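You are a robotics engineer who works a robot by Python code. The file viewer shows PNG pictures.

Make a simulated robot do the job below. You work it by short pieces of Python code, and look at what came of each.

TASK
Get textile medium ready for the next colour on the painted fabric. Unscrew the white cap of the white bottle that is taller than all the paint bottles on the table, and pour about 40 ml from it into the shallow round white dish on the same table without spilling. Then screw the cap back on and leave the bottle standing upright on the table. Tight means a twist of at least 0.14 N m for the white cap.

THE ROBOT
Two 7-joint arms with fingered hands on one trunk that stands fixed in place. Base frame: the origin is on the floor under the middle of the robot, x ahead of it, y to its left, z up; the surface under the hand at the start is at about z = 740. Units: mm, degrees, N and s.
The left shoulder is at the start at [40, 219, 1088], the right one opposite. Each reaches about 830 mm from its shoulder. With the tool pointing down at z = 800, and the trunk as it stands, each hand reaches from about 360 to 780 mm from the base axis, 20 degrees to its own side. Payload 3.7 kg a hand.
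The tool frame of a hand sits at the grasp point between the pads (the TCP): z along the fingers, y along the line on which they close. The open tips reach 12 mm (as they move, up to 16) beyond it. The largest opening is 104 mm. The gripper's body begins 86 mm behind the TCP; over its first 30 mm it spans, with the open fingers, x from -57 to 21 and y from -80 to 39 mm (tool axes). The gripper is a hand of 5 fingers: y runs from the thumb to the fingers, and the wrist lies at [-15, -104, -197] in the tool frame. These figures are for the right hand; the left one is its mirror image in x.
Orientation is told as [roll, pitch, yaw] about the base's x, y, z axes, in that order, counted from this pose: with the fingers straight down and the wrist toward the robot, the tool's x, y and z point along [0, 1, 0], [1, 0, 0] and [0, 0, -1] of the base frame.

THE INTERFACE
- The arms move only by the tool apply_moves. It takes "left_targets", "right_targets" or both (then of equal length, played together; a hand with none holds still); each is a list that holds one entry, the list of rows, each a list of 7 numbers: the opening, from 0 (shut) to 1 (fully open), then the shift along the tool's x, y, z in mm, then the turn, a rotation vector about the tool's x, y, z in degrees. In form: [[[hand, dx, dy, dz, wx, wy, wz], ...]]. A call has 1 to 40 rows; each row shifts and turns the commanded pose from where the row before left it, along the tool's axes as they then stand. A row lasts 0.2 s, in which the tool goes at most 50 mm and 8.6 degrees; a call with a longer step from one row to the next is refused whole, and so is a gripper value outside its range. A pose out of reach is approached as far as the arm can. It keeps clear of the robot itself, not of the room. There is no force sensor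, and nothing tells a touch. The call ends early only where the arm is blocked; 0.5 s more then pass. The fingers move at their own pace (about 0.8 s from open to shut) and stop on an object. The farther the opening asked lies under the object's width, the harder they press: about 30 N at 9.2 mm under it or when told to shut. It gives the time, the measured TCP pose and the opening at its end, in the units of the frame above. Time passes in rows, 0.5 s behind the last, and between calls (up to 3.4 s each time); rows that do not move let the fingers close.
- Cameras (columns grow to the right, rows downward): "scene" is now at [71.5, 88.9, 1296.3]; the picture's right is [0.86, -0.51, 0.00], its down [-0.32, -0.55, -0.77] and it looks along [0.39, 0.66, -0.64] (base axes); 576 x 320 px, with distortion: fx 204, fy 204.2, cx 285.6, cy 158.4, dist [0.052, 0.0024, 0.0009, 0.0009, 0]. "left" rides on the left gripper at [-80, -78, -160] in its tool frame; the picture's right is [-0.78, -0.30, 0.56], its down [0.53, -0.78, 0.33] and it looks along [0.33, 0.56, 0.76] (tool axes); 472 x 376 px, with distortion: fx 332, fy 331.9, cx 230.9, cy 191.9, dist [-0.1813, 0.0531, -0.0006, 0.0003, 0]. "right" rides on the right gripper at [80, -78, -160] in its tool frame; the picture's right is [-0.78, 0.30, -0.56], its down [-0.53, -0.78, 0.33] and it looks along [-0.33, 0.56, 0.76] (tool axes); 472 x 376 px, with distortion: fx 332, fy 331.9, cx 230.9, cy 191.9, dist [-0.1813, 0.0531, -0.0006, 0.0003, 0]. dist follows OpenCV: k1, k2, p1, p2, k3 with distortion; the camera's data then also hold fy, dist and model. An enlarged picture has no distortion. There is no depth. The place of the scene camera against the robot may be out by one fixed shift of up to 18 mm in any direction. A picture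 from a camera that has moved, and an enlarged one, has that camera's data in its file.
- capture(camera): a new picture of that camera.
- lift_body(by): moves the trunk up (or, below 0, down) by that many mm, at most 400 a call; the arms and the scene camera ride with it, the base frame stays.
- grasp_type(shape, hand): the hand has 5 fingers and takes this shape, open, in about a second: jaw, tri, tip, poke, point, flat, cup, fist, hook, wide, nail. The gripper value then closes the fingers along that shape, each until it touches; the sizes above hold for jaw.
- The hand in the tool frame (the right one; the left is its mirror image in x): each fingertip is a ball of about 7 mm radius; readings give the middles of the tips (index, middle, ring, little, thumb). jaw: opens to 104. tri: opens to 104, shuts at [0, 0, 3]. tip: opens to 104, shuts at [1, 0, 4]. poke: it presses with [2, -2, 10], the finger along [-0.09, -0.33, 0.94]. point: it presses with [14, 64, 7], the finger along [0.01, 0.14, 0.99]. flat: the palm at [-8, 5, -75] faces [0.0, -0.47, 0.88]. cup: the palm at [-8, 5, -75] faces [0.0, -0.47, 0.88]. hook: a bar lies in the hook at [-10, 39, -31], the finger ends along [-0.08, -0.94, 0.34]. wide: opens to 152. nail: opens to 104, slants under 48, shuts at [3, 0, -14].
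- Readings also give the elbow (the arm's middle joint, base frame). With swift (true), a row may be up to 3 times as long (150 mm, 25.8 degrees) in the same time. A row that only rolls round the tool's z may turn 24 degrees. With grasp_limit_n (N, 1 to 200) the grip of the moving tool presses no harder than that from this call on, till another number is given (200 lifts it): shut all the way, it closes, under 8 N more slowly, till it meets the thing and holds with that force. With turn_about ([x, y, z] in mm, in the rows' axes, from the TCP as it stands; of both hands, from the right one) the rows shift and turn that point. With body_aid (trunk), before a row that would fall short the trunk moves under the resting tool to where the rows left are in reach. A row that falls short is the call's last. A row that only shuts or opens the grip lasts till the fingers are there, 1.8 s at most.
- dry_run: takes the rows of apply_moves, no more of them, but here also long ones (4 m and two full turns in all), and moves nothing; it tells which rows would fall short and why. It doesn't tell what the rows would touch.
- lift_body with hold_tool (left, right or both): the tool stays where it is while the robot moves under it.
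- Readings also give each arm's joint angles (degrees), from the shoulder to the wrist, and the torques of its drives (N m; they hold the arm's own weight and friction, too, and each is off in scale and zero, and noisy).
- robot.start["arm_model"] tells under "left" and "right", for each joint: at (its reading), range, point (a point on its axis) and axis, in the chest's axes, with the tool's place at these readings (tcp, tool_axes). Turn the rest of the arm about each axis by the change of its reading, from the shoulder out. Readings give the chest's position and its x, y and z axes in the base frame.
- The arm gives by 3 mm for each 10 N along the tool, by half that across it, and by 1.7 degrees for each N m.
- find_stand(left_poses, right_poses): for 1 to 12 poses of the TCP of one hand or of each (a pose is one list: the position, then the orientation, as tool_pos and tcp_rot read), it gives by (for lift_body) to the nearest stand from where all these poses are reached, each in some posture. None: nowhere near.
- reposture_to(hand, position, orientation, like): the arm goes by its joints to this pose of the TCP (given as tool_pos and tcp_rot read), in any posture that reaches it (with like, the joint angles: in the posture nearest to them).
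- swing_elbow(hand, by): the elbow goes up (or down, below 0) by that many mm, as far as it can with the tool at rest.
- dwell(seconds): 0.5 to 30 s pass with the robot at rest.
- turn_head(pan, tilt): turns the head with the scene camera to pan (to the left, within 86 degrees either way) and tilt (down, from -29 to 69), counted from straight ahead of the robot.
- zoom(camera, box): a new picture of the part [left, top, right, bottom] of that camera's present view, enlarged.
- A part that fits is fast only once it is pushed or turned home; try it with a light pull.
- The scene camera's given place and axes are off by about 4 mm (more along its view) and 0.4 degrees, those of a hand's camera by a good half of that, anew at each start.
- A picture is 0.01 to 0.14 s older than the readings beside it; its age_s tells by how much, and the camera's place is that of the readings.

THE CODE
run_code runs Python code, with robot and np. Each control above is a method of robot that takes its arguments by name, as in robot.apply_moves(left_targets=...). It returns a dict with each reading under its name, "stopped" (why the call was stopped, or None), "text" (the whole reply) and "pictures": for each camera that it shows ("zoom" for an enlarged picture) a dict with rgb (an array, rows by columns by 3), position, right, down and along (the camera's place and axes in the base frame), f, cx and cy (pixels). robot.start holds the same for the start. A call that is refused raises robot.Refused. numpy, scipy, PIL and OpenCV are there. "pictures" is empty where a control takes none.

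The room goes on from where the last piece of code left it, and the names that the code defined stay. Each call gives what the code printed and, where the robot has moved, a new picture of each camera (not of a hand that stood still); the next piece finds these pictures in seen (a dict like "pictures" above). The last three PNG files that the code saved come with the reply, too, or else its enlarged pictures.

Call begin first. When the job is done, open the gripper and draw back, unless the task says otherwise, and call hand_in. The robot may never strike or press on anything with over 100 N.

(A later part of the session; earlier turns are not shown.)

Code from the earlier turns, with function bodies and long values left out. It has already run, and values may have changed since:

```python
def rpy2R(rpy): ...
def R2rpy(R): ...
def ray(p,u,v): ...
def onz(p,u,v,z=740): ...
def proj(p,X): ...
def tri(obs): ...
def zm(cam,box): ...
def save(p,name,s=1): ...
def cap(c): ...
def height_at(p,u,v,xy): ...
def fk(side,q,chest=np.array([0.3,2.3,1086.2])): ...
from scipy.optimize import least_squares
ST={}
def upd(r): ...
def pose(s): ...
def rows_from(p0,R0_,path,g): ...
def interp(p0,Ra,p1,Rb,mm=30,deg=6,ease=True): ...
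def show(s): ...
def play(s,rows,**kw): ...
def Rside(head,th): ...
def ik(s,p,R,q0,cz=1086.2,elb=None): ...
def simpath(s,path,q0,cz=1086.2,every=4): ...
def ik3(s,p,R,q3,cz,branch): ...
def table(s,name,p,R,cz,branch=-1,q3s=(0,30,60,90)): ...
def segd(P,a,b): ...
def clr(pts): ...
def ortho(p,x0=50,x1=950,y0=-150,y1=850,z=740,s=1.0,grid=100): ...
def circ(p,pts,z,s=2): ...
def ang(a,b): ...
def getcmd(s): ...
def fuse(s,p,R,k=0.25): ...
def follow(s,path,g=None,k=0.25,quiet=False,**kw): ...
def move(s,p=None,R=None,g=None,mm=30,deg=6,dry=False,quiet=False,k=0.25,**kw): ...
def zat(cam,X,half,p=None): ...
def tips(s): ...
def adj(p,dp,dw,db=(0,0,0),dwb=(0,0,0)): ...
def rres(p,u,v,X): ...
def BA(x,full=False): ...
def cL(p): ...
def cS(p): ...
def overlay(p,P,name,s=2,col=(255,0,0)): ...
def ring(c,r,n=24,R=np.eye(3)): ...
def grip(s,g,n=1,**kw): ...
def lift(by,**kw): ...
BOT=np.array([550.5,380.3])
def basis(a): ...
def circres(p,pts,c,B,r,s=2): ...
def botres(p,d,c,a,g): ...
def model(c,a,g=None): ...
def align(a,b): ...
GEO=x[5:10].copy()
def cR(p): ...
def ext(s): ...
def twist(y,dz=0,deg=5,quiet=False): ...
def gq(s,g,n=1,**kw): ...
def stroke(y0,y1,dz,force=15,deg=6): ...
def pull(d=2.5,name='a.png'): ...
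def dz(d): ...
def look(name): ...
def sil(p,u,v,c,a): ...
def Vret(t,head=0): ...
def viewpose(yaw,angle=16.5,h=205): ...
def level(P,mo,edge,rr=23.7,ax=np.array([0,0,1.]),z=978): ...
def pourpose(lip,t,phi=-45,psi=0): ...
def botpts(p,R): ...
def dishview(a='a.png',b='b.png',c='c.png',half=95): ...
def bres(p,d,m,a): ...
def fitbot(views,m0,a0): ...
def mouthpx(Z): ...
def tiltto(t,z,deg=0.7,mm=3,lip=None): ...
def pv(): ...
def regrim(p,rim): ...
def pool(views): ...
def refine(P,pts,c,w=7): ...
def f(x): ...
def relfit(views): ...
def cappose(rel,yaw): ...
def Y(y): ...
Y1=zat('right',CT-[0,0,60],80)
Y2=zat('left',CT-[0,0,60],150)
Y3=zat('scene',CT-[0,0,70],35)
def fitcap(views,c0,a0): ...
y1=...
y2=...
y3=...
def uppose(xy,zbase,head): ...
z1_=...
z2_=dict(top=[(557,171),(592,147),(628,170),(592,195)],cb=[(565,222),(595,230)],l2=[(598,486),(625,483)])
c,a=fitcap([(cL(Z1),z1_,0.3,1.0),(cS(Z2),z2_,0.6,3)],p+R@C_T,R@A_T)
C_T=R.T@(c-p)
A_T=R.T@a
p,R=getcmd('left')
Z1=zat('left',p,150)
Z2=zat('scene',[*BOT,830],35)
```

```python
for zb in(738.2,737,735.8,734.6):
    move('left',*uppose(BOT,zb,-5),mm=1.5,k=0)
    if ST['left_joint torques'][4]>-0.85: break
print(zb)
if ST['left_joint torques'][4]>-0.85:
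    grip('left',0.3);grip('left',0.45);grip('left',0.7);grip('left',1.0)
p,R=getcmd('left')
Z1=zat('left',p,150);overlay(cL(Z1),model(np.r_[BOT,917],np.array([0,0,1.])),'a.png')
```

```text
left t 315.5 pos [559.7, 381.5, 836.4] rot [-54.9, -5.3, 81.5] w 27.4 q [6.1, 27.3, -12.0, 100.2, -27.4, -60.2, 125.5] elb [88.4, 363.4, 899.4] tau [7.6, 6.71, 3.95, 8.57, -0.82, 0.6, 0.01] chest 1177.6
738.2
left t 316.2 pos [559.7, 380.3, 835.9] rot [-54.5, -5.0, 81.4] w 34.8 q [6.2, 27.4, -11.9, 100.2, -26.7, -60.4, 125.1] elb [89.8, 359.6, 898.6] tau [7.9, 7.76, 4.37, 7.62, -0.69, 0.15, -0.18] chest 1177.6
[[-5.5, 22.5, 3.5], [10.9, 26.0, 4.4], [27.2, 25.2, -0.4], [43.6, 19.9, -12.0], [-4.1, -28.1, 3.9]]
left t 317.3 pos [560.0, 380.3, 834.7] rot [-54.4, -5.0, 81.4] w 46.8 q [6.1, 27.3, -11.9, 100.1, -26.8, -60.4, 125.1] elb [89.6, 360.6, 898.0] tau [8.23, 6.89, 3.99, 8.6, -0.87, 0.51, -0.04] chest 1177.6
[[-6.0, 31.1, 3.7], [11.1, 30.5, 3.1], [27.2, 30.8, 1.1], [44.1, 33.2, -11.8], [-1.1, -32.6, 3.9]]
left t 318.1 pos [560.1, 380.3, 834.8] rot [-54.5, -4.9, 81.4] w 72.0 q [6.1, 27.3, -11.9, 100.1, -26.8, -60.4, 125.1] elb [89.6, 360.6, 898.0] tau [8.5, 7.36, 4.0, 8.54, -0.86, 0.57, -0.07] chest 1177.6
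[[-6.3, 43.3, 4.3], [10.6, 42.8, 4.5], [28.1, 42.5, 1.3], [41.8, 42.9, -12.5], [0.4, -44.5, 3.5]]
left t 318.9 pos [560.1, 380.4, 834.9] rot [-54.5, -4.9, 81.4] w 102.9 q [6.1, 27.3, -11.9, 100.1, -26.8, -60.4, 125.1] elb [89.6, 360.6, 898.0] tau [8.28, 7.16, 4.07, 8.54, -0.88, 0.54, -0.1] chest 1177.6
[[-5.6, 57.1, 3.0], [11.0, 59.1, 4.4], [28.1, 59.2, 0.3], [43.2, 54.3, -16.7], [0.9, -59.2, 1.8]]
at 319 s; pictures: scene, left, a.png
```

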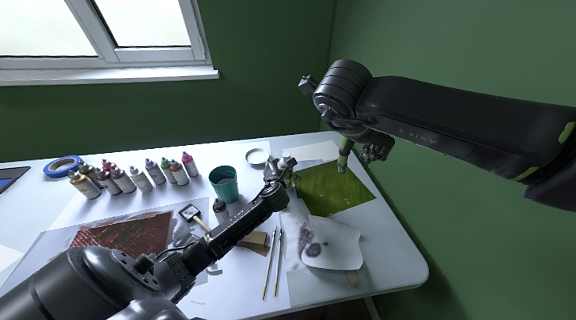

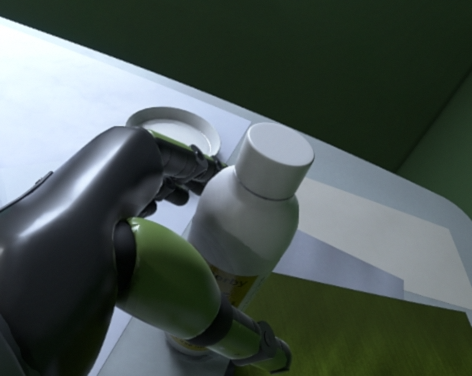

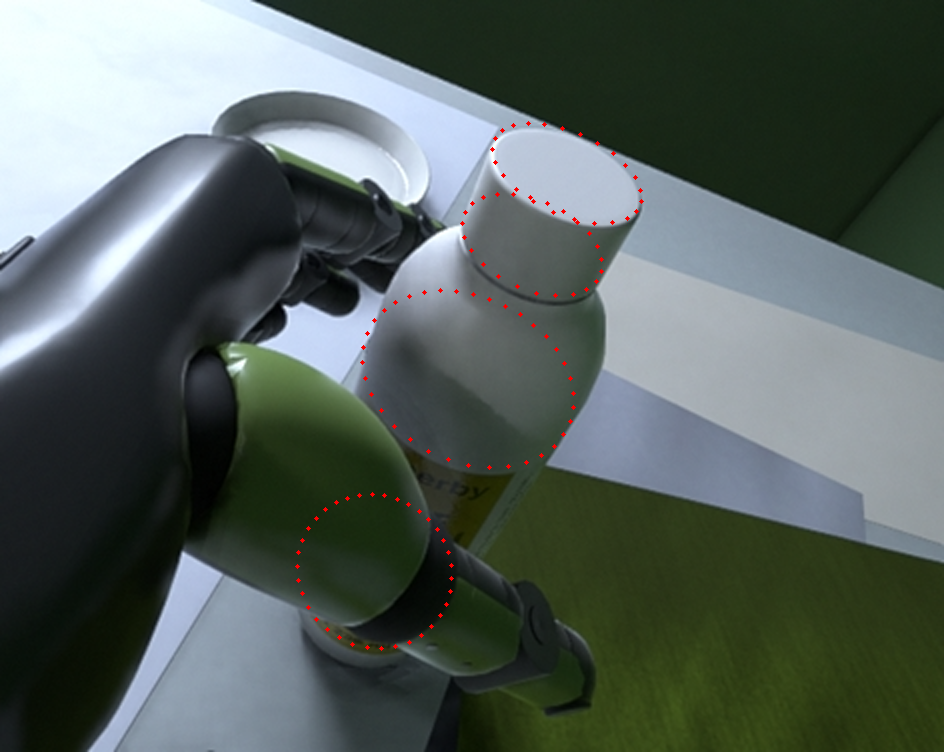

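```python
Rg2=Rside(-7,3)
t=move('left',[BOT[0]+4,BOT[1]+0.8,846],Rg2,dry=True)
if t.startswith('every'):
    move('left',[BOT[0]+2,BOT[1]+0.8,846],Rg2,deg=4,k=0.2)
    move('left',[BOT[0]+4,BOT[1]+0.8,846],Rg2,k=0.1)
    grip('left',0.62)
p,R=getcmd('left')
Z1=zat('left',p+[0,0,30],130);overlay(cL(Z1),np.vstack([model(np.r_[BOT,917],np.array([0,0,1.])),tips('left')]),'a.png')
Z2=zat('scene',[*BOT,840],30);overlay(cS(Z2),np.vstack([model(np.r_[BOT,917],np.array([0,0,1.])),tips('left')]),'b.png')
```

```text
every row is in reach
left fingertips at the last pose, as now bent (base frame): [[565.0, 437.0, 851.0], [565.0, 439.0, 834.0], [561.0, 440.0, 817.0], [542.0, 437.0, 803.0], [550.0, 322.0, 845.0]]
left t 321.8 pos [551.4, 381.4, 844.6] rot [-86.8, 0.2, 83.4] w 102.9 q [-1.4, 6.6, 7.7, 90.4, -77.0, -22.9, 172.4] elb [51.9, 255.3, 863.2] tau [7.43, 3.6, 0.86, 9.54, -0.64, 0.03, -0.08] chest 1177.3
left t 322.4 pos [553.6, 380.4, 845.9] rot [-86.8, 0.2, 83.4] w 102.9 q [-1.0, 6.6, 7.6, 90.3, -76.5, -23.0, 171.9] elb [53.5, 261.3, 862.6] tau [7.25, 4.25, 1.1, 9.44, -0.61, 0.26, -0.05] chest 1177.3
left t 323.6 pos [553.6, 380.7, 845.5] rot [-86.8, 0.2, 83.4] w 61.3 q [-1.0, 6.6, 7.6, 90.2, -76.7, -23.0, 172.1] elb [53.5, 261.3, 862.6] tau [6.68, 4.23, 0.88, 9.96, -0.51, 0.15, -0.06] chest 1177.3
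[[-6.5, 38.1, 4.7], [10.8, 37.5, 4.3], [28.1, 40.6, -0.6], [41.7, 40.7, -11.6], [-0.2, -35.5, 3.2]]
at 324 s; pictures: scene, left, a.png, b.png
```

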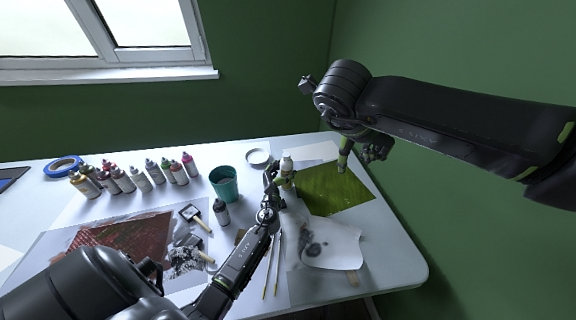

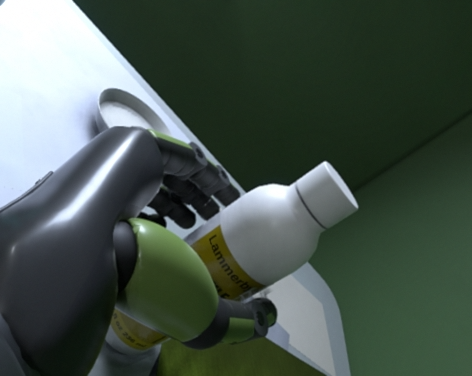

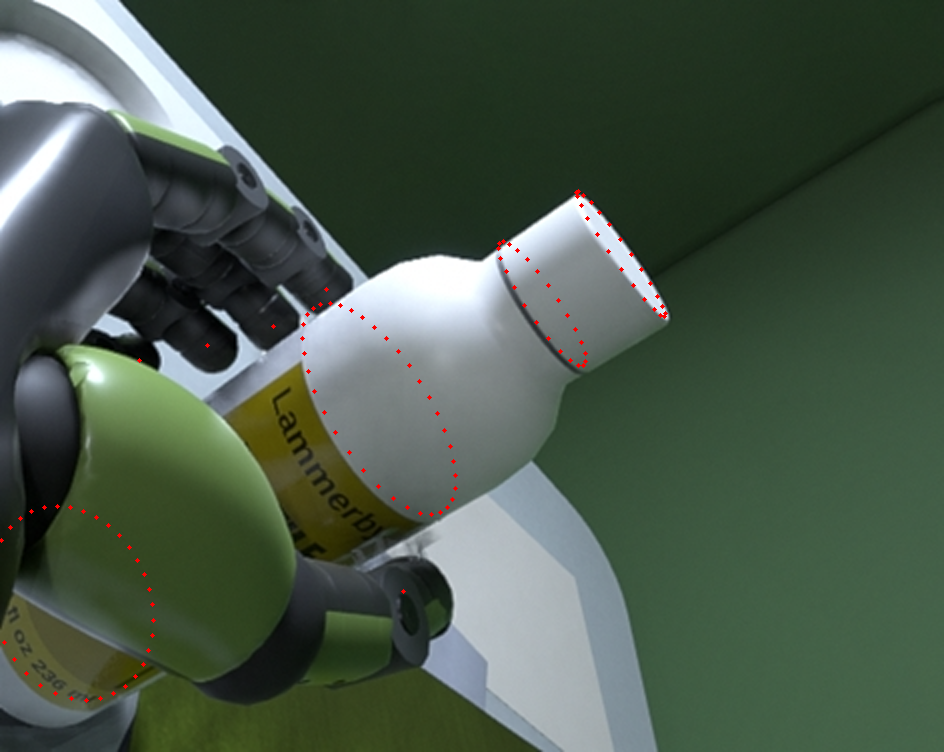

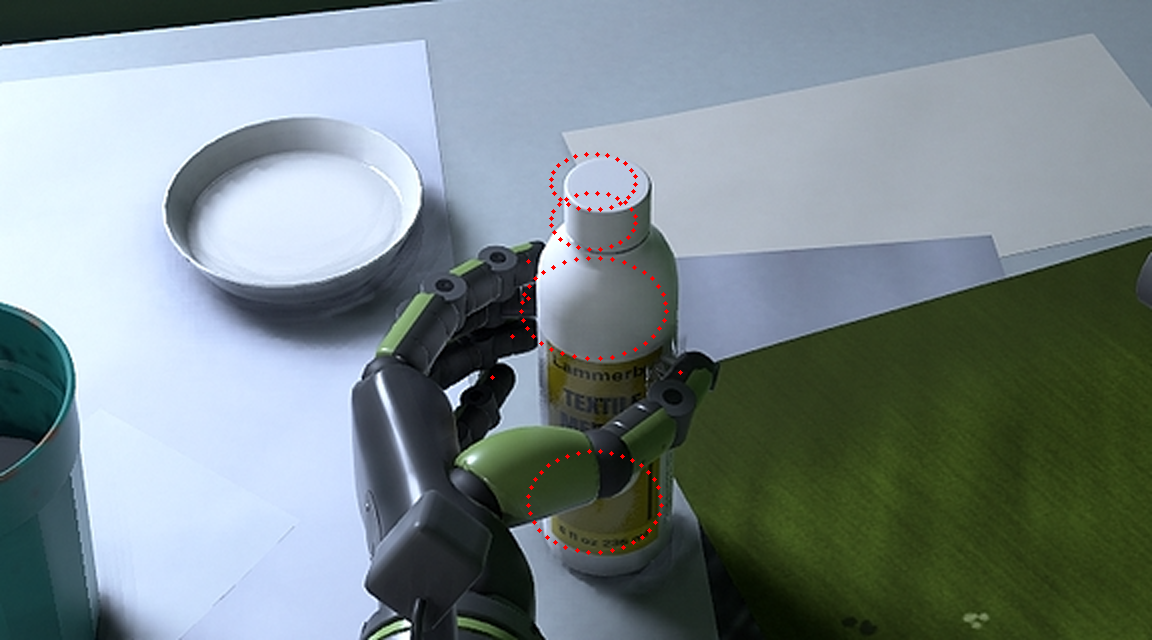

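```python
move('left',[BOT[0]+5.5,BOT[1]-1.8,846],Rg2,k=0)
grip('left',0.0,1,grasp_limit_n=6)
grip('left',0.0,3,grasp_limit_n=30)
p,R=getcmd('left');SIDE2=(p.copy(),R.copy())
Z3=zm('left',[100,100,400,370])
move('left',p+[0,0,65],mm=12,k=0.1)
Z4=zm('left',[100,100,400,370])
move('right',[480,140,1060],Y(55),k=0.1,quiet=True)
move('left',[485,141,910],Rside(-52,3),mm=15,deg=3,k=0.15);print(ST['left_fingertips'])
upd(robot.turn_head(pan=17,tilt=45))
Z5=zm('left',[100,100,400,370]);save(np.hstack([Z3['rgb'],Z4['rgb'],Z5['rgb']]),'a.png')
```

```text
left t 324.1 pos [555.3, 378.6, 844.8] rot [-86.8, 0.3, 82.8] w 64.6 q [-0.8, 6.6, 7.4, 90.0, -76.6, -22.6, 172.0] elb [53.9, 255.2, 864.0] tau [7.1, 4.78, 0.83, 10.12, -0.45, 0.22, -0.15] chest 1177.3
left t 325.6 pos [555.8, 378.2, 845.0] rot [-86.8, 0.2, 82.8] w 41.1 q [-0.8, 6.6, 7.3, 90.0, -76.4, -22.7, 171.8] elb [53.4, 258.4, 862.2] tau [7.43, 3.55, 1.11, 10.43, -0.54, 0.15, -0.05] chest 1177.3
[[-6.4, 26.7, 3.7], [10.7, 26.5, 4.3], [27.7, 26.9, -0.5], [42.3, 43.4, -11.5], [0.3, -29.5, 3.2]]
left t 326.6 pos [555.8, 378.3, 845.0] rot [-86.8, 0.2, 82.8] w 34.5 q [-0.8, 6.6, 7.4, 90.0, -76.5, -22.7, 171.9] elb [53.4, 258.4, 862.2] tau [8.0, 4.08, 1.2, 10.8, -0.61, 0.25, -0.01] chest 1177.3
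[[-5.3, 24.3, 3.5], [10.7, 26.5, 4.3], [27.3, 25.2, 0.4], [42.6, 39.9, -11.8], [-2.2, -26.5, 3.0]]
left t 328.5 pos [557.2, 377.4, 910.5] rot [-87.1, 0.0, 82.9] w 34.8 q [-0.8, 11.0, 4.8, 101.9, -53.3, -30.7, 150.5] elb [54.6, 279.7, 865.6] tau [7.68, 5.08, 1.88, 10.73, -0.76, 0.79, -0.07] chest 1177.7
left t 336.0 pos [485.8, 141.4, 909.1] rot [-87.2, 0.1, 37.8] w 33.7 q [-8.6, 27.6, -19.2, 114.7, -34.9, -14.7, 145.5] elb [17.5, 358.6, 894.2] tau [6.54, 5.3, 3.7, 10.69, -0.25, 0.99, 0.02] chest 1177.5
[[-5.4, 23.8, 3.7], [11.1, 25.1, 3.1], [27.0, 25.0, -0.3], [43.2, 40.2, -11.8], [-1.3, -27.0, 2.2]]
at 337 s; pictures: scene, right, left, a.png
```

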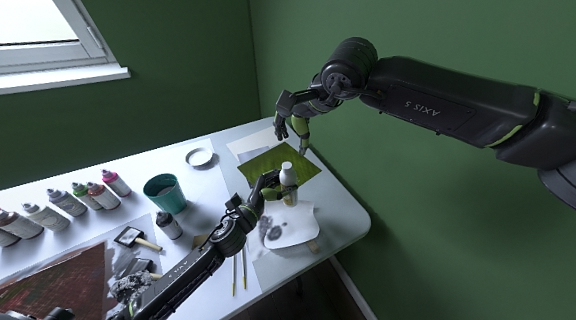

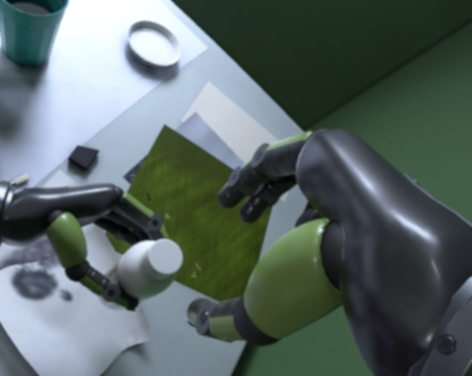

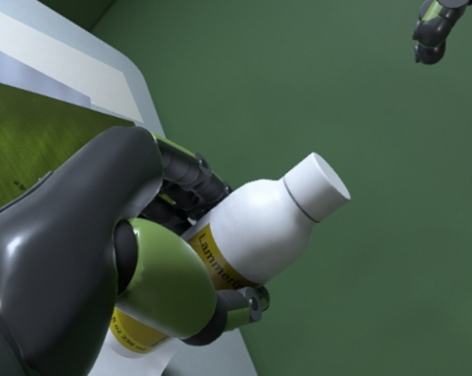

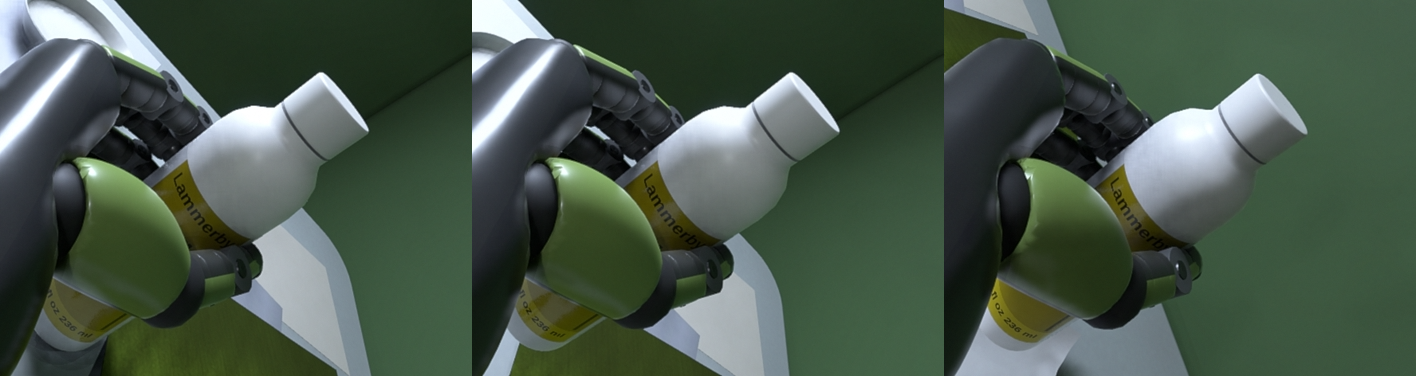

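```python
def Y(y): return rpy2R([0,0,y])
C1_=np.array([480,148,980.])
move('right',[480,148,1010],Y(-22),g=0.6,mm=15,k=0.1)
AA=zat('right',C1_-[0,0,50],80);save(AA,'a.png',2)
move('right',[480,148,1010],Y(55),k=0.1)
AB=zat('right',C1_-[0,0,50],80);save(AB,'b.png',2)
AC=zm('left',[70,110,400,376]);save(AC,'c.png',2)
```

```text
right t 340.5 pos [480.6, 147.3, 1007.4] rot [-0.1, 0.3, -22.0] w 62.9 q [99.2, -14.7, -94.9, 72.4, -114.3, 97.5, -72.9] elb [338.0, -120.0, 1225.0] tau [12.51, 2.45, 4.47, -0.87, -0.51, 0.35, -0.03] chest 1177.4
right t 343.9 pos [480.1, 147.3, 1008.2] rot [-0.1, 0.1, 55.1] w 62.9 q [94.2, 5.7, -89.7, 84.9, -102.9, 57.7, -151.2] elb [353.1, -231.3, 1202.0] tau [13.58, 1.57, 5.69, -0.31, -0.19, -1.08, -0.01] chest 1177.0
at 344 s; pictures: scene, right, a.png, b.png, c.png
```

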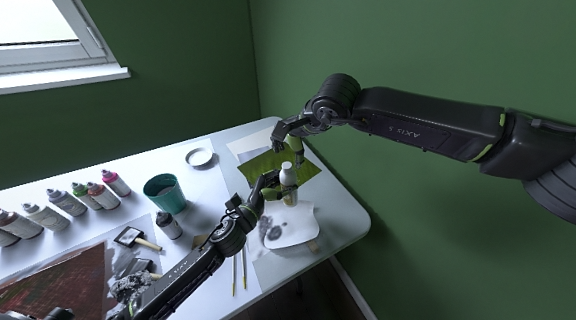

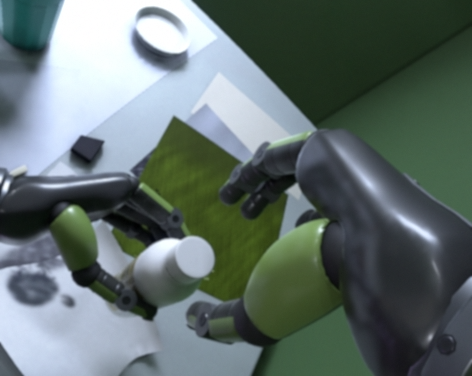

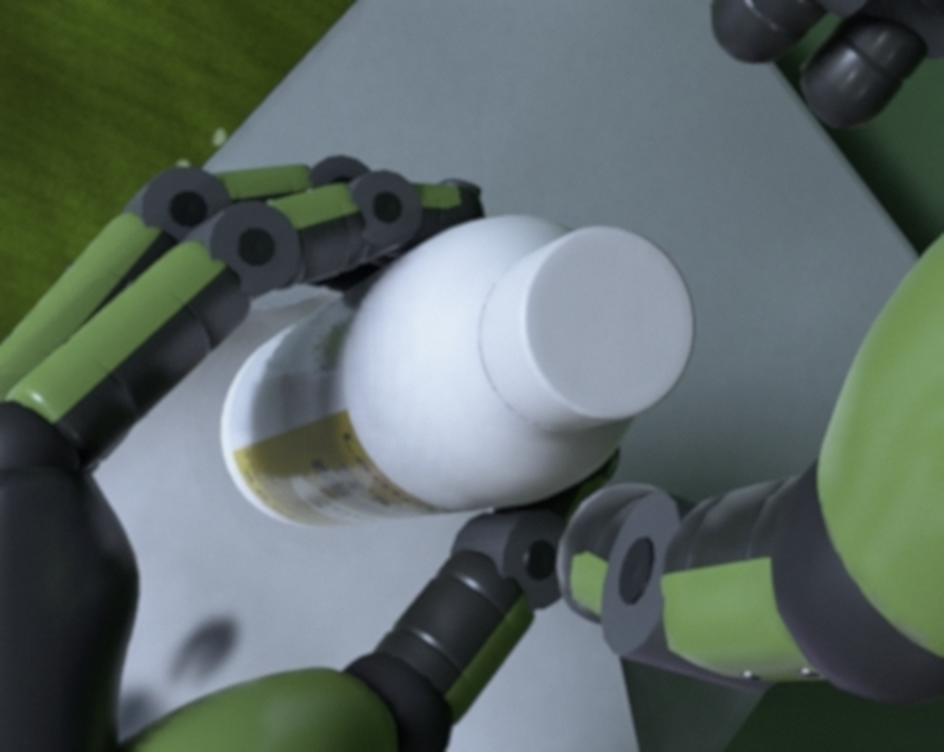

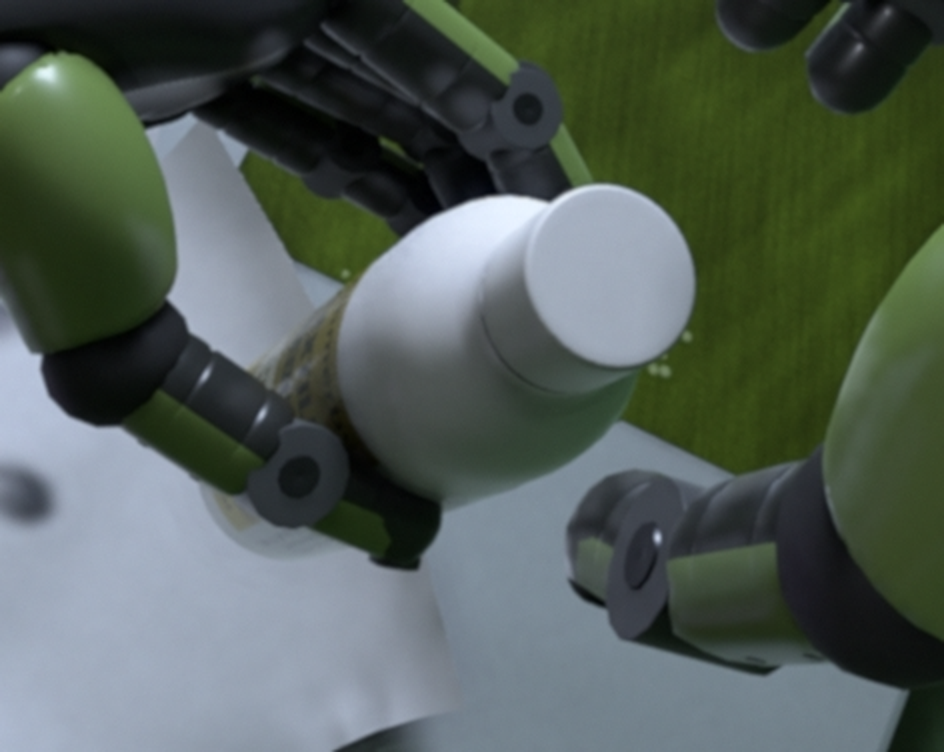

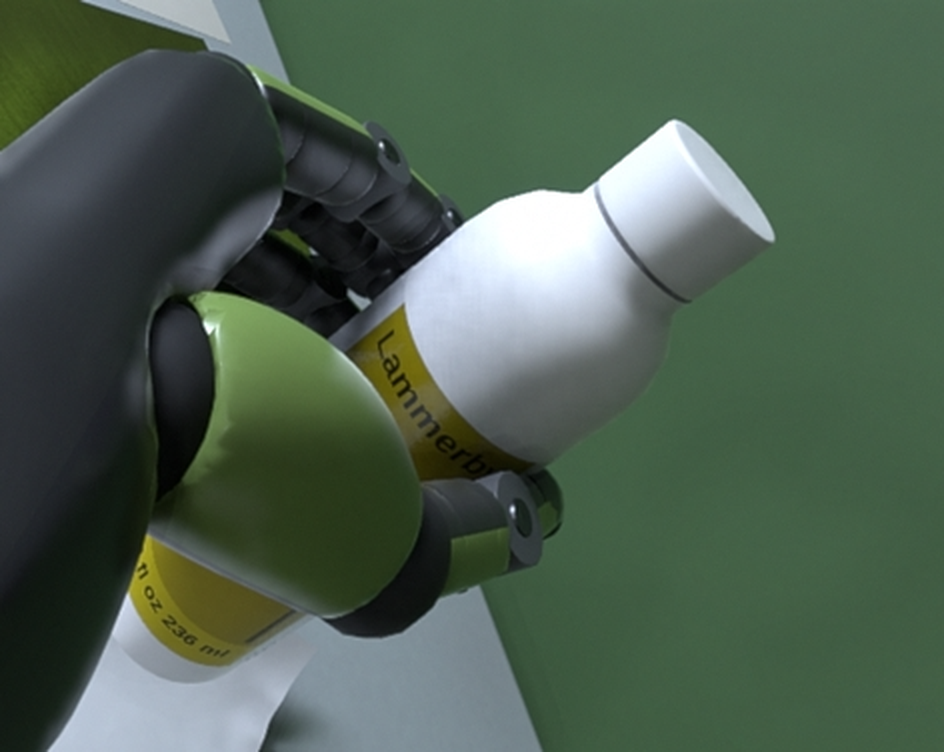

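```python
aa=dict(top=[(525,315),(547,252),(603,226),(665,253),(694,322),(668,388),(607,420),(550,387)],cb=[(480,335),(494,283),(497,390),(540,426)],l1=[(347,411),(365,455),(400,488),(436,509)],l2=[(234,452),(248,483),(280,512)])
ab=dict(top=[(524,265),(545,208),(603,184),(667,212),(695,283),(672,343),(618,368),(553,335)],cb=[(482,305),(497,355),(540,388)],l1=[(357,280),(337,345),(348,415),(380,465)])
ac=dict(top=[(675,120),(676,140),(700,185),(740,225),(770,243),(768,222),(735,172),(700,135)],cb=[(597,185),(607,220),(645,270),(690,301)],l1=[(404,305),(418,358),(455,412),(500,448),(535,464)],l2=[(128,597),(150,632),(185,658),(228,665)])
c,a=fitcap([(cR(AA),aa,0.4,0.8),(cR(AB),ab,0.4,0.8),(cL(AC),ac,0.3,1.2)],C1_,np.array([0,0,1.]))
p0,Ra=getcmd('left');Q=align(a,np.array([0,0,1.]))
move('left',c+Q@(p0-c),Q@Ra,deg=1,k=0);CT=c.copy();AX=np.array([0,0,1.])
move('right',[CT[0],CT[1],1000],Y(55),k=0,quiet=True)
move('right',[CT[0],CT[1],CT[2]-6],Y(55),mm=8,k=0);grip('right',0.36)
AD=zat('right',CT,60);overlay(cR(AD),np.vstack([model(CT,AX),tips('right')]),'a.png')
AE=zat('left',CT-[0,0,30],95);overlay(cL(AE),np.vstack([model(CT,AX),tips('right')]),'b.png')
```

```text
chi2 34.5 64 top [476.67 152.11 980.03] tilt [-1.68  4.65] [-0.53 -0.21 -0.35 -0.92  0.38 -0.23  1.81 -0.31  2.61]
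left t 345.4 pos [483.3, 146.8, 908.4] rot [-82.5, -1.4, 37.8] w 33.1 q [-6.5, 34.0, -23.2, 117.1, -33.3, -20.9, 145.5] elb [27.4, 388.2, 909.6] tau [6.69, 5.83, 4.36, 10.21, -0.44, 0.74, -0.07] chest 1177.3
right t 347.6 pos [477.6, 153.6, 973.5] rot [0.0, 0.1, 55.1] w 62.9 q [90.9, 5.2, -92.3, 85.4, -107.1, 54.9, -148.8] elb [359.0, -225.8, 1181.8] tau [13.38, 1.23, 5.32, 0.26, -0.29, -1.06, -0.03] chest 1177.3
right t 348.7 pos [477.8, 153.3, 973.4] rot [0.0, 0.1, 55.1] w 34.9 q [90.9, 5.3, -92.3, 85.4, -107.1, 54.9, -148.8] elb [359.0, -225.8, 1181.8] tau [13.61, 0.52, 5.6, 0.22, -0.24, -0.91, 0.02] chest 1177.3
[[8.6, 24.7, 4.1], [-8.7, 25.1, 3.9], [-25.1, -7.1, -55.9], [-37.3, -8.2, -62.1], [-0.4, -27.0, 2.1]]
at 349 s; pictures: scene, right, left, a.png, b.png
```

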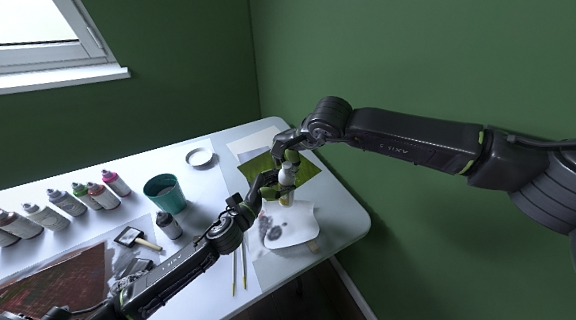

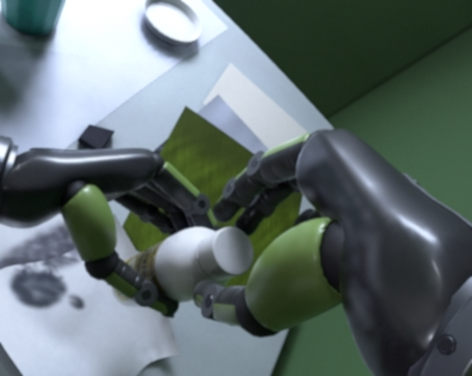

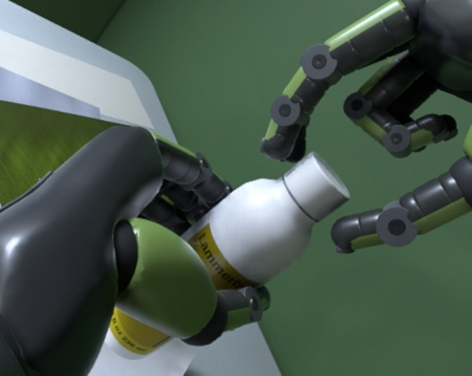

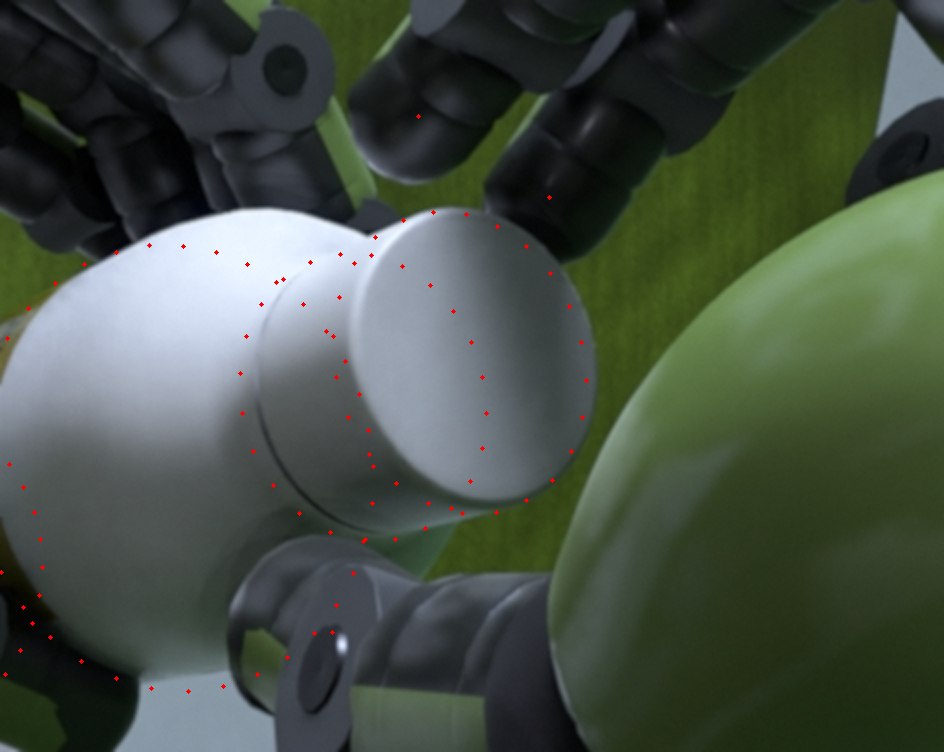

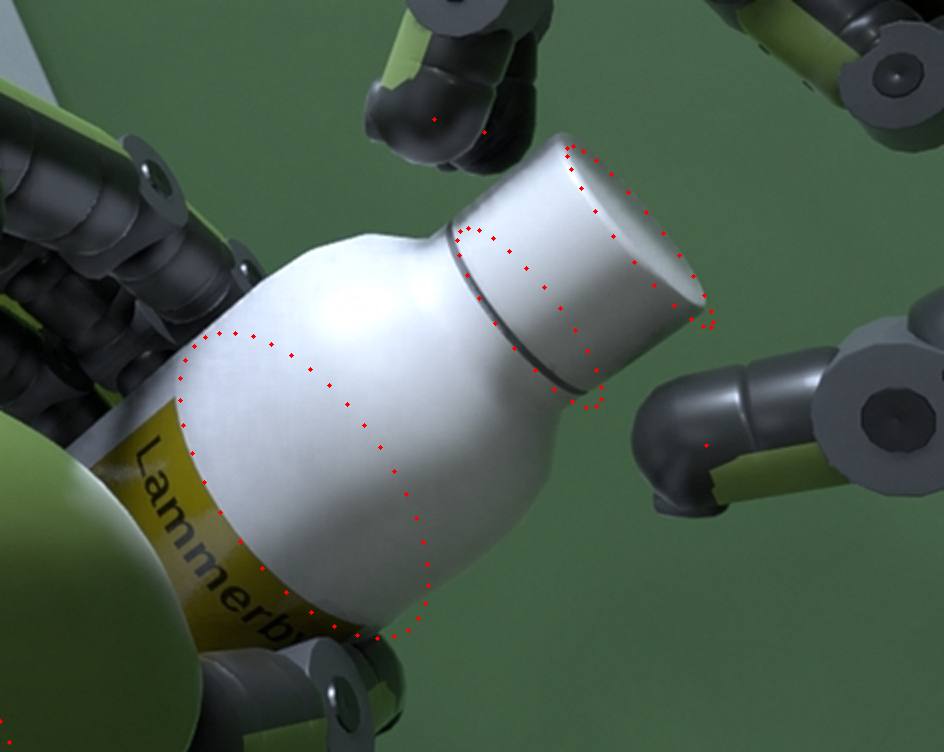

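```python
p,R=getcmd('right');move('right',p+[1.0,1.3,0.3],k=0,quiet=True)
gq('right',0.0,1,grasp_limit_n=6);grip('right',0.0,2,grasp_limit_n=25)
def tq(n=5):
    A=[];B=[]
    for i in range(n):
        upd(robot.dwell(seconds=0.5));A.append(ST['right_joint torques']);B.append(ST['left_joint torques'])
    return np.mean(A,0),np.mean(B,0)
TB=[150,140,370,316]
ims=[]
def step(y,dz_=0):
    twist(y,dz_,2.5,True);A,B=tq();print(y,'R',A[3:],'L',B[3:],'yaw',ST['right_tcp_rot'][2],ST['left_tcp_rot'][2],'w',ST['right_grip_width'],ST['left_grip_width'],ST['right_fingertips'][0][:2],ST['right_fingertips'][1][:2],ST['right_fingertips'][4][:2])
    ims.append(zm('left',TB)['rgb']);return A,B
A0,B0=step(55)
for y in(45,35,25):
    A,B=step(y,-0.1)
    if A[6]-A0[6]>0.22: break
save(np.vstack([np.hstack(ims[:2]),np.hstack((ims[2:]+[ims[-1]]*2)[:2])]),'a.png',1.3)
```

```text
right t 351.4 pos [478.1, 151.8, 973.6] rot [0.1, 0.1, 55.0] w 17.5 q [90.9, 5.2, -92.3, 85.2, -107.0, 54.9, -148.9] elb [359.0, -225.8, 1181.8] tau [14.13, 0.58, 5.75, 0.02, -0.31, -1.1, -0.02] chest 1177.3
[[10.1, 14.3, 3.4], [-8.0, 17.8, 3.6], [-25.1, -5.8, -64.4], [-36.0, -7.4, -69.1], [1.2, -17.6, 2.6]]
55 R [-0.27 -0.4  -1.18 -0.01] L [10.39 -0.5   1.   -0.09] yaw 55.0 37.8 w 17.4 33.1 [10.1, 14.3] [-8.0, 17.8] [1.2, -17.6]
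45 R [-0.71 -0.54 -1.12  0.03] L [10.81 -0.51  1.16 -0.1 ] yaw 45.2 37.7 w 17.1 33.1 [10.1, 14.3] [-8.2, 16.9] [1.2, -17.6]
35 R [-0.83 -0.64 -0.7   0.05] L [ 9.49 -0.45  0.74 -0.09] yaw 35.2 37.7 w 17.4 33.0 [8.4, 14.8] [-9.0, 16.8] [1.2, -17.6]
25 R [-1.17 -0.82 -0.45  0.09] L [ 9.31 -0.43  0.73 -0.1 ] yaw 25.2 37.5 w 16.9 33.0 [10.4, 15.1] [-8.5, 17.5] [2.3, -17.3]
at 367 s; pictures: scene, right, a.png
```

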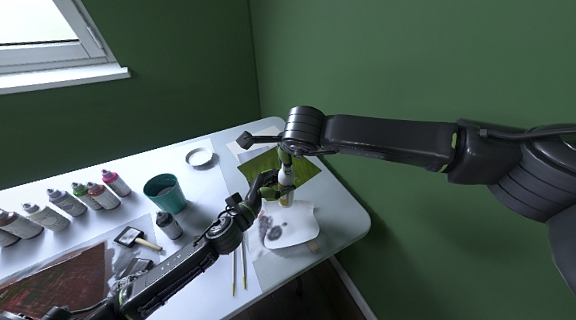

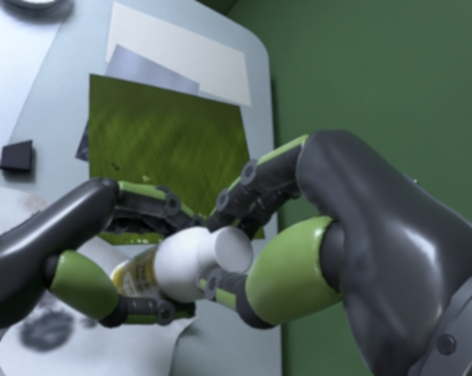

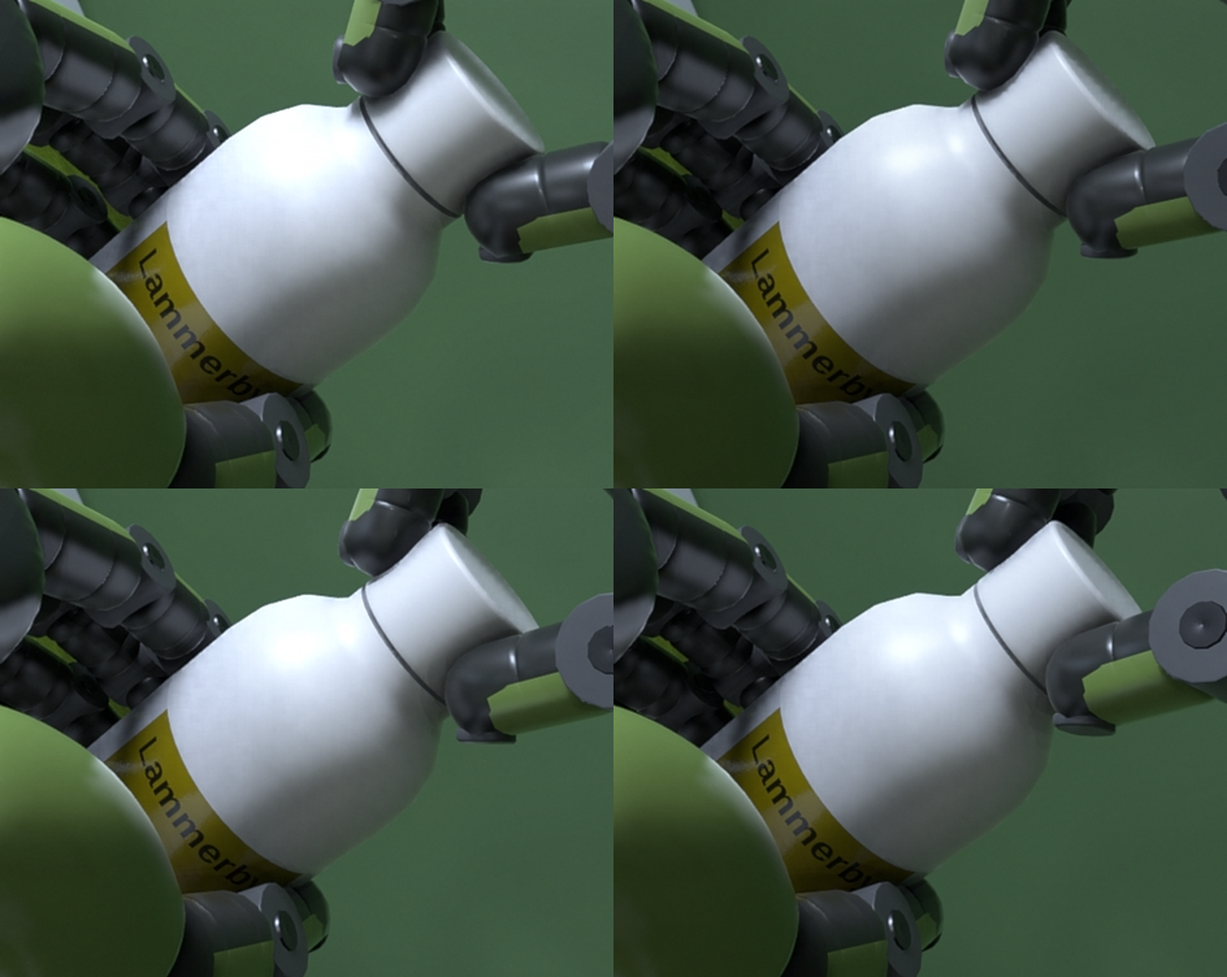

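```python
ims=[]
for y in(18,11,4,-3):
    A,B=step(y,-0.15)
    if A[6]-A0[6]>0.26: break
save(np.vstack([np.hstack((ims+[ims[-1]])[:2]),np.hstack((ims[2:]+[ims[-1]]*2)[:2])]),'a.png',1.3)
```

```text
18 R [-0.37 -0.87 -0.3   0.12] L [ 7.76 -0.37  0.3  -0.14] yaw 18.3 37.4 w 16.8 33.3 [9.8, 15.2] [-9.0, 18.6] [0.9, -17.9]
11 R [-0.35 -0.84 -0.17  0.16] L [ 8.58 -0.42  0.45 -0.11] yaw 11.7 37.3 w 16.8 33.3 [9.8, 15.2] [-9.0, 18.6] [-0.2, -17.4]
4 R [-0.59 -0.89  0.2   0.16] L [ 8.19 -0.38  0.27 -0.07] yaw 4.8 37.3 w 16.8 33.0 [9.8, 15.2] [-8.3, 16.5] [1.5, -17.9]
-3 R [-0.54 -0.79  0.46  0.21] L [ 8.44 -0.42  0.23 -0.06] yaw -2.2 37.2 w 17.4 32.8 [10.0, 13.7] [-9.1, 16.9] [1.5, -17.9]
at 383 s; pictures: scene, right, a.png
```

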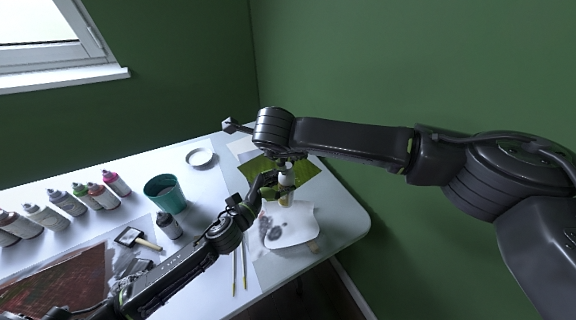

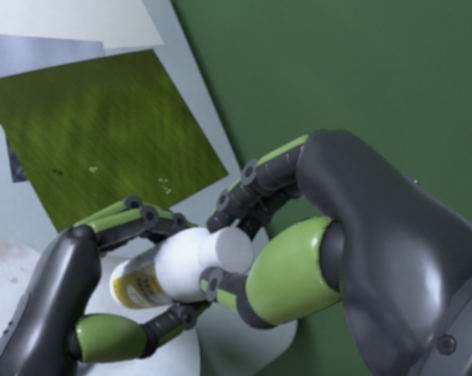

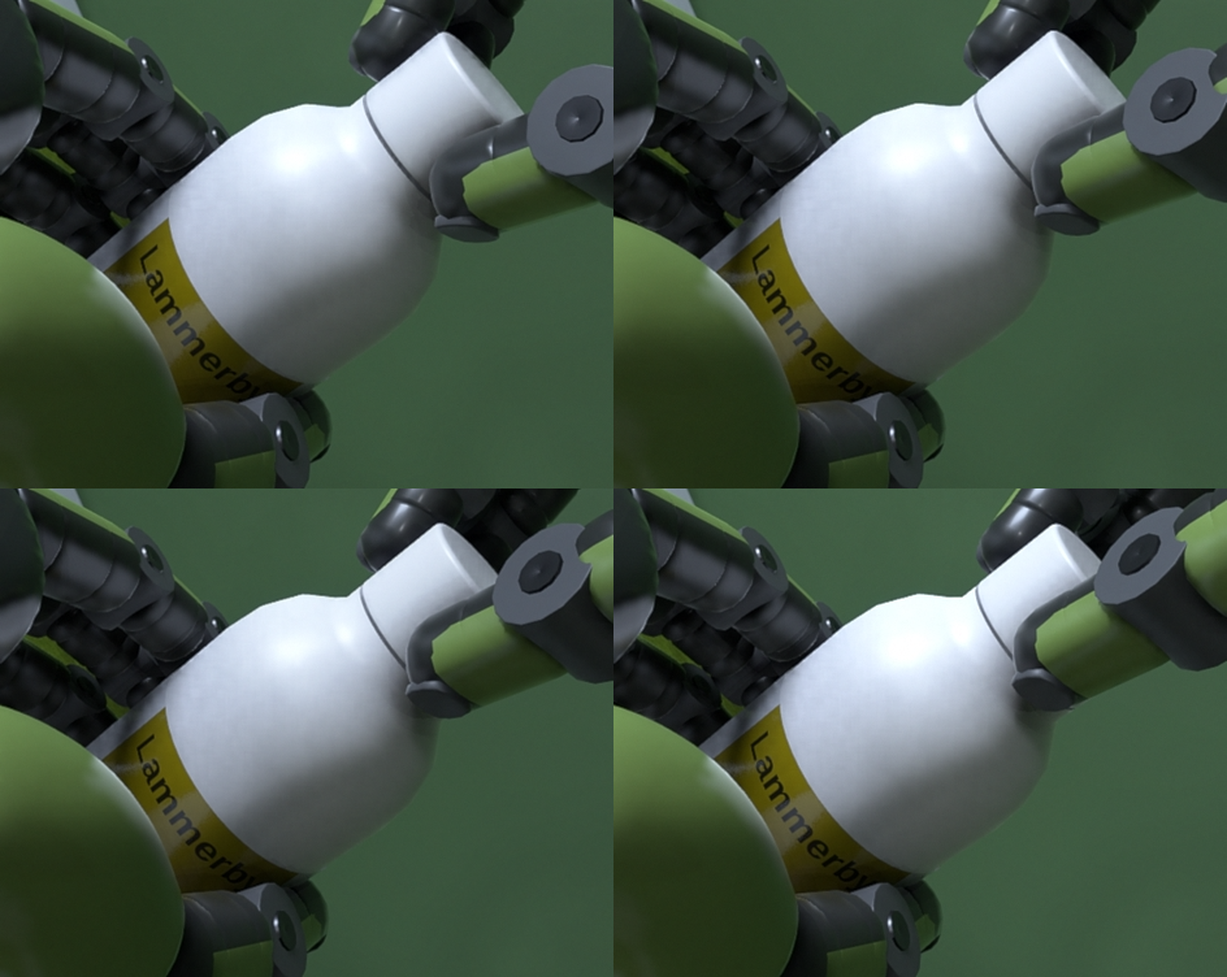

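```python
ims=[]
A,B=step(-3,-1.3)
for y in(-9,-15,-21):
    A,B=step(y,-0.1)
    if A[6]-A0[6]>0.30: break
save(np.vstack([np.hstack((ims+[ims[-1]])[:2]),np.hstack((ims[2:]+[ims[-1]]*2)[:2])]),'a.png',1.3)
```

```text
-3 R [-0.53 -0.65  0.65  0.18] L [ 9.26 -0.46  0.29  0.02] yaw -2.2 37.2 w 17.5 32.8 [10.0, 13.7] [-9.1, 16.9] [1.5, -17.9]
-9 R [-1.04 -0.82  1.31 -0.15] L [ 9.97 -0.51  0.47  0.03] yaw -9.3 38.8 w 17.1 24.9 [8.9, 12.7] [-9.1, 17.4] [1.1, -14.9]
-15 R [-0.42 -0.65  1.44 -0.2 ] L [10.18 -0.41  0.45  0.2 ] yaw -15.2 38.7 w 16.9 24.5 [10.2, 12.4] [-7.1, 16.9] [1.2, -15.8]
-21 R [-0.84 -0.66  1.49 -0.08] L [10.54 -0.42  0.39  0.16] yaw -20.8 38.4 w 16.1 23.6 [8.9, 11.5] [-5.5, 16.4] [1.2, -17.1]
at 403 s; pictures: scene, right, left, a.png
```

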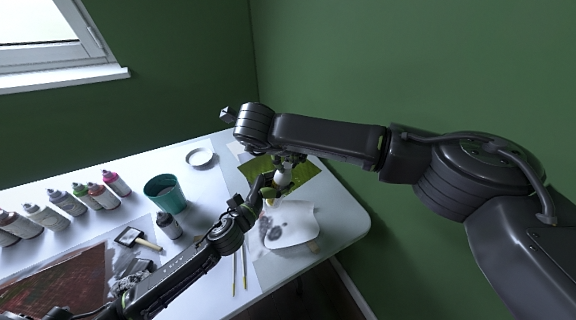

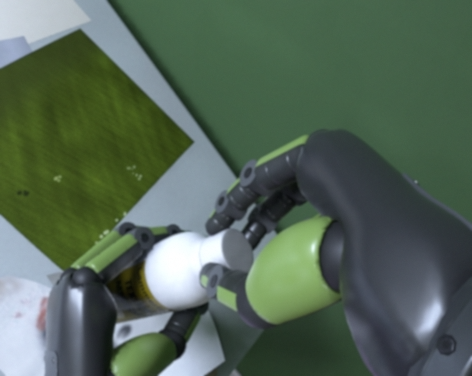

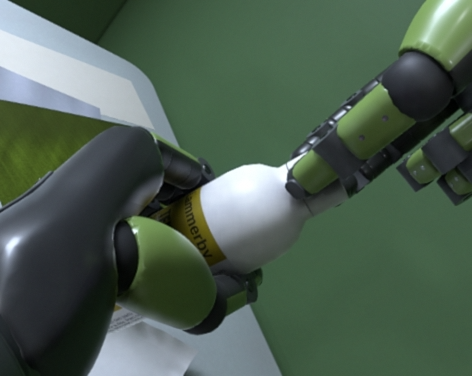

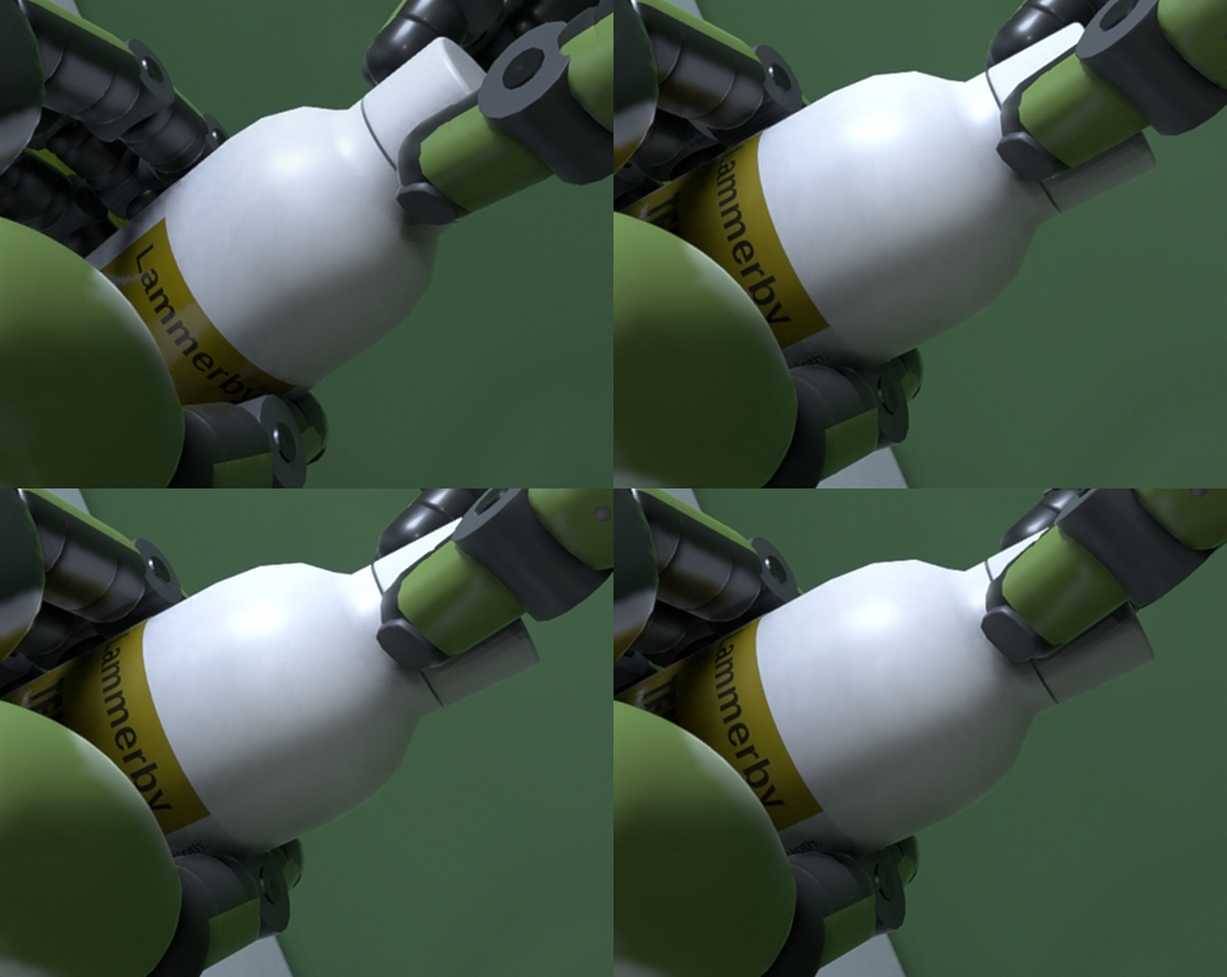

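```python
show('left');show('right');print(ST['left_fingertips'],ST['right_fingertips'])
BA_=zat('right',CT-[0,0,50],100);save(BA_,'a.png',2)
BB_=zm('left',[70,110,400,376]);save(BB_,'b.png',2)
BC_=zat('scene',CT-[0,-10,70],35);save(BC_,'c.png',2)
```

```text
left t 401.9 pos [482.6, 145.2, 907.5] rot [-82.5, -1.5, 38.4] w 23.6 q [-7.1, 32.5, -22.6, 116.9, -33.8, -20.7, 144.4] elb [25.1, 384.5, 906.2] tau [6.91, 6.23, 5.9, 10.64, -0.43, 0.71, 0.17] chest 1179.3
right t 401.9 pos [477.8, 154.2, 973.3] rot [0.2, 0.4, -20.8] w 16.1 q [90.7, -15.1, -92.0, 72.5, -123.9, 99.0, -73.8] elb [341.0, -119.6, 1184.9] tau [12.38, 3.78, 3.53, -0.44, -0.67, 1.22, -0.03] chest 1179.3
[[-7.2, 14.8, 1.2], [9.9, 11.1, 2.1], [26.9, 13.9, -1.3], [43.3, 40.5, -11.7], [-1.7, -14.4, 1.0]] [[8.9, 11.5, 2.6], [-5.5, 16.4, 3.1], [-25.2, -4.7, -65.3], [-36.8, -6.4, -70.7], [1.2, -17.1, 2.4]]
at 404 s; pictures: a.png, b.png, c.png
```

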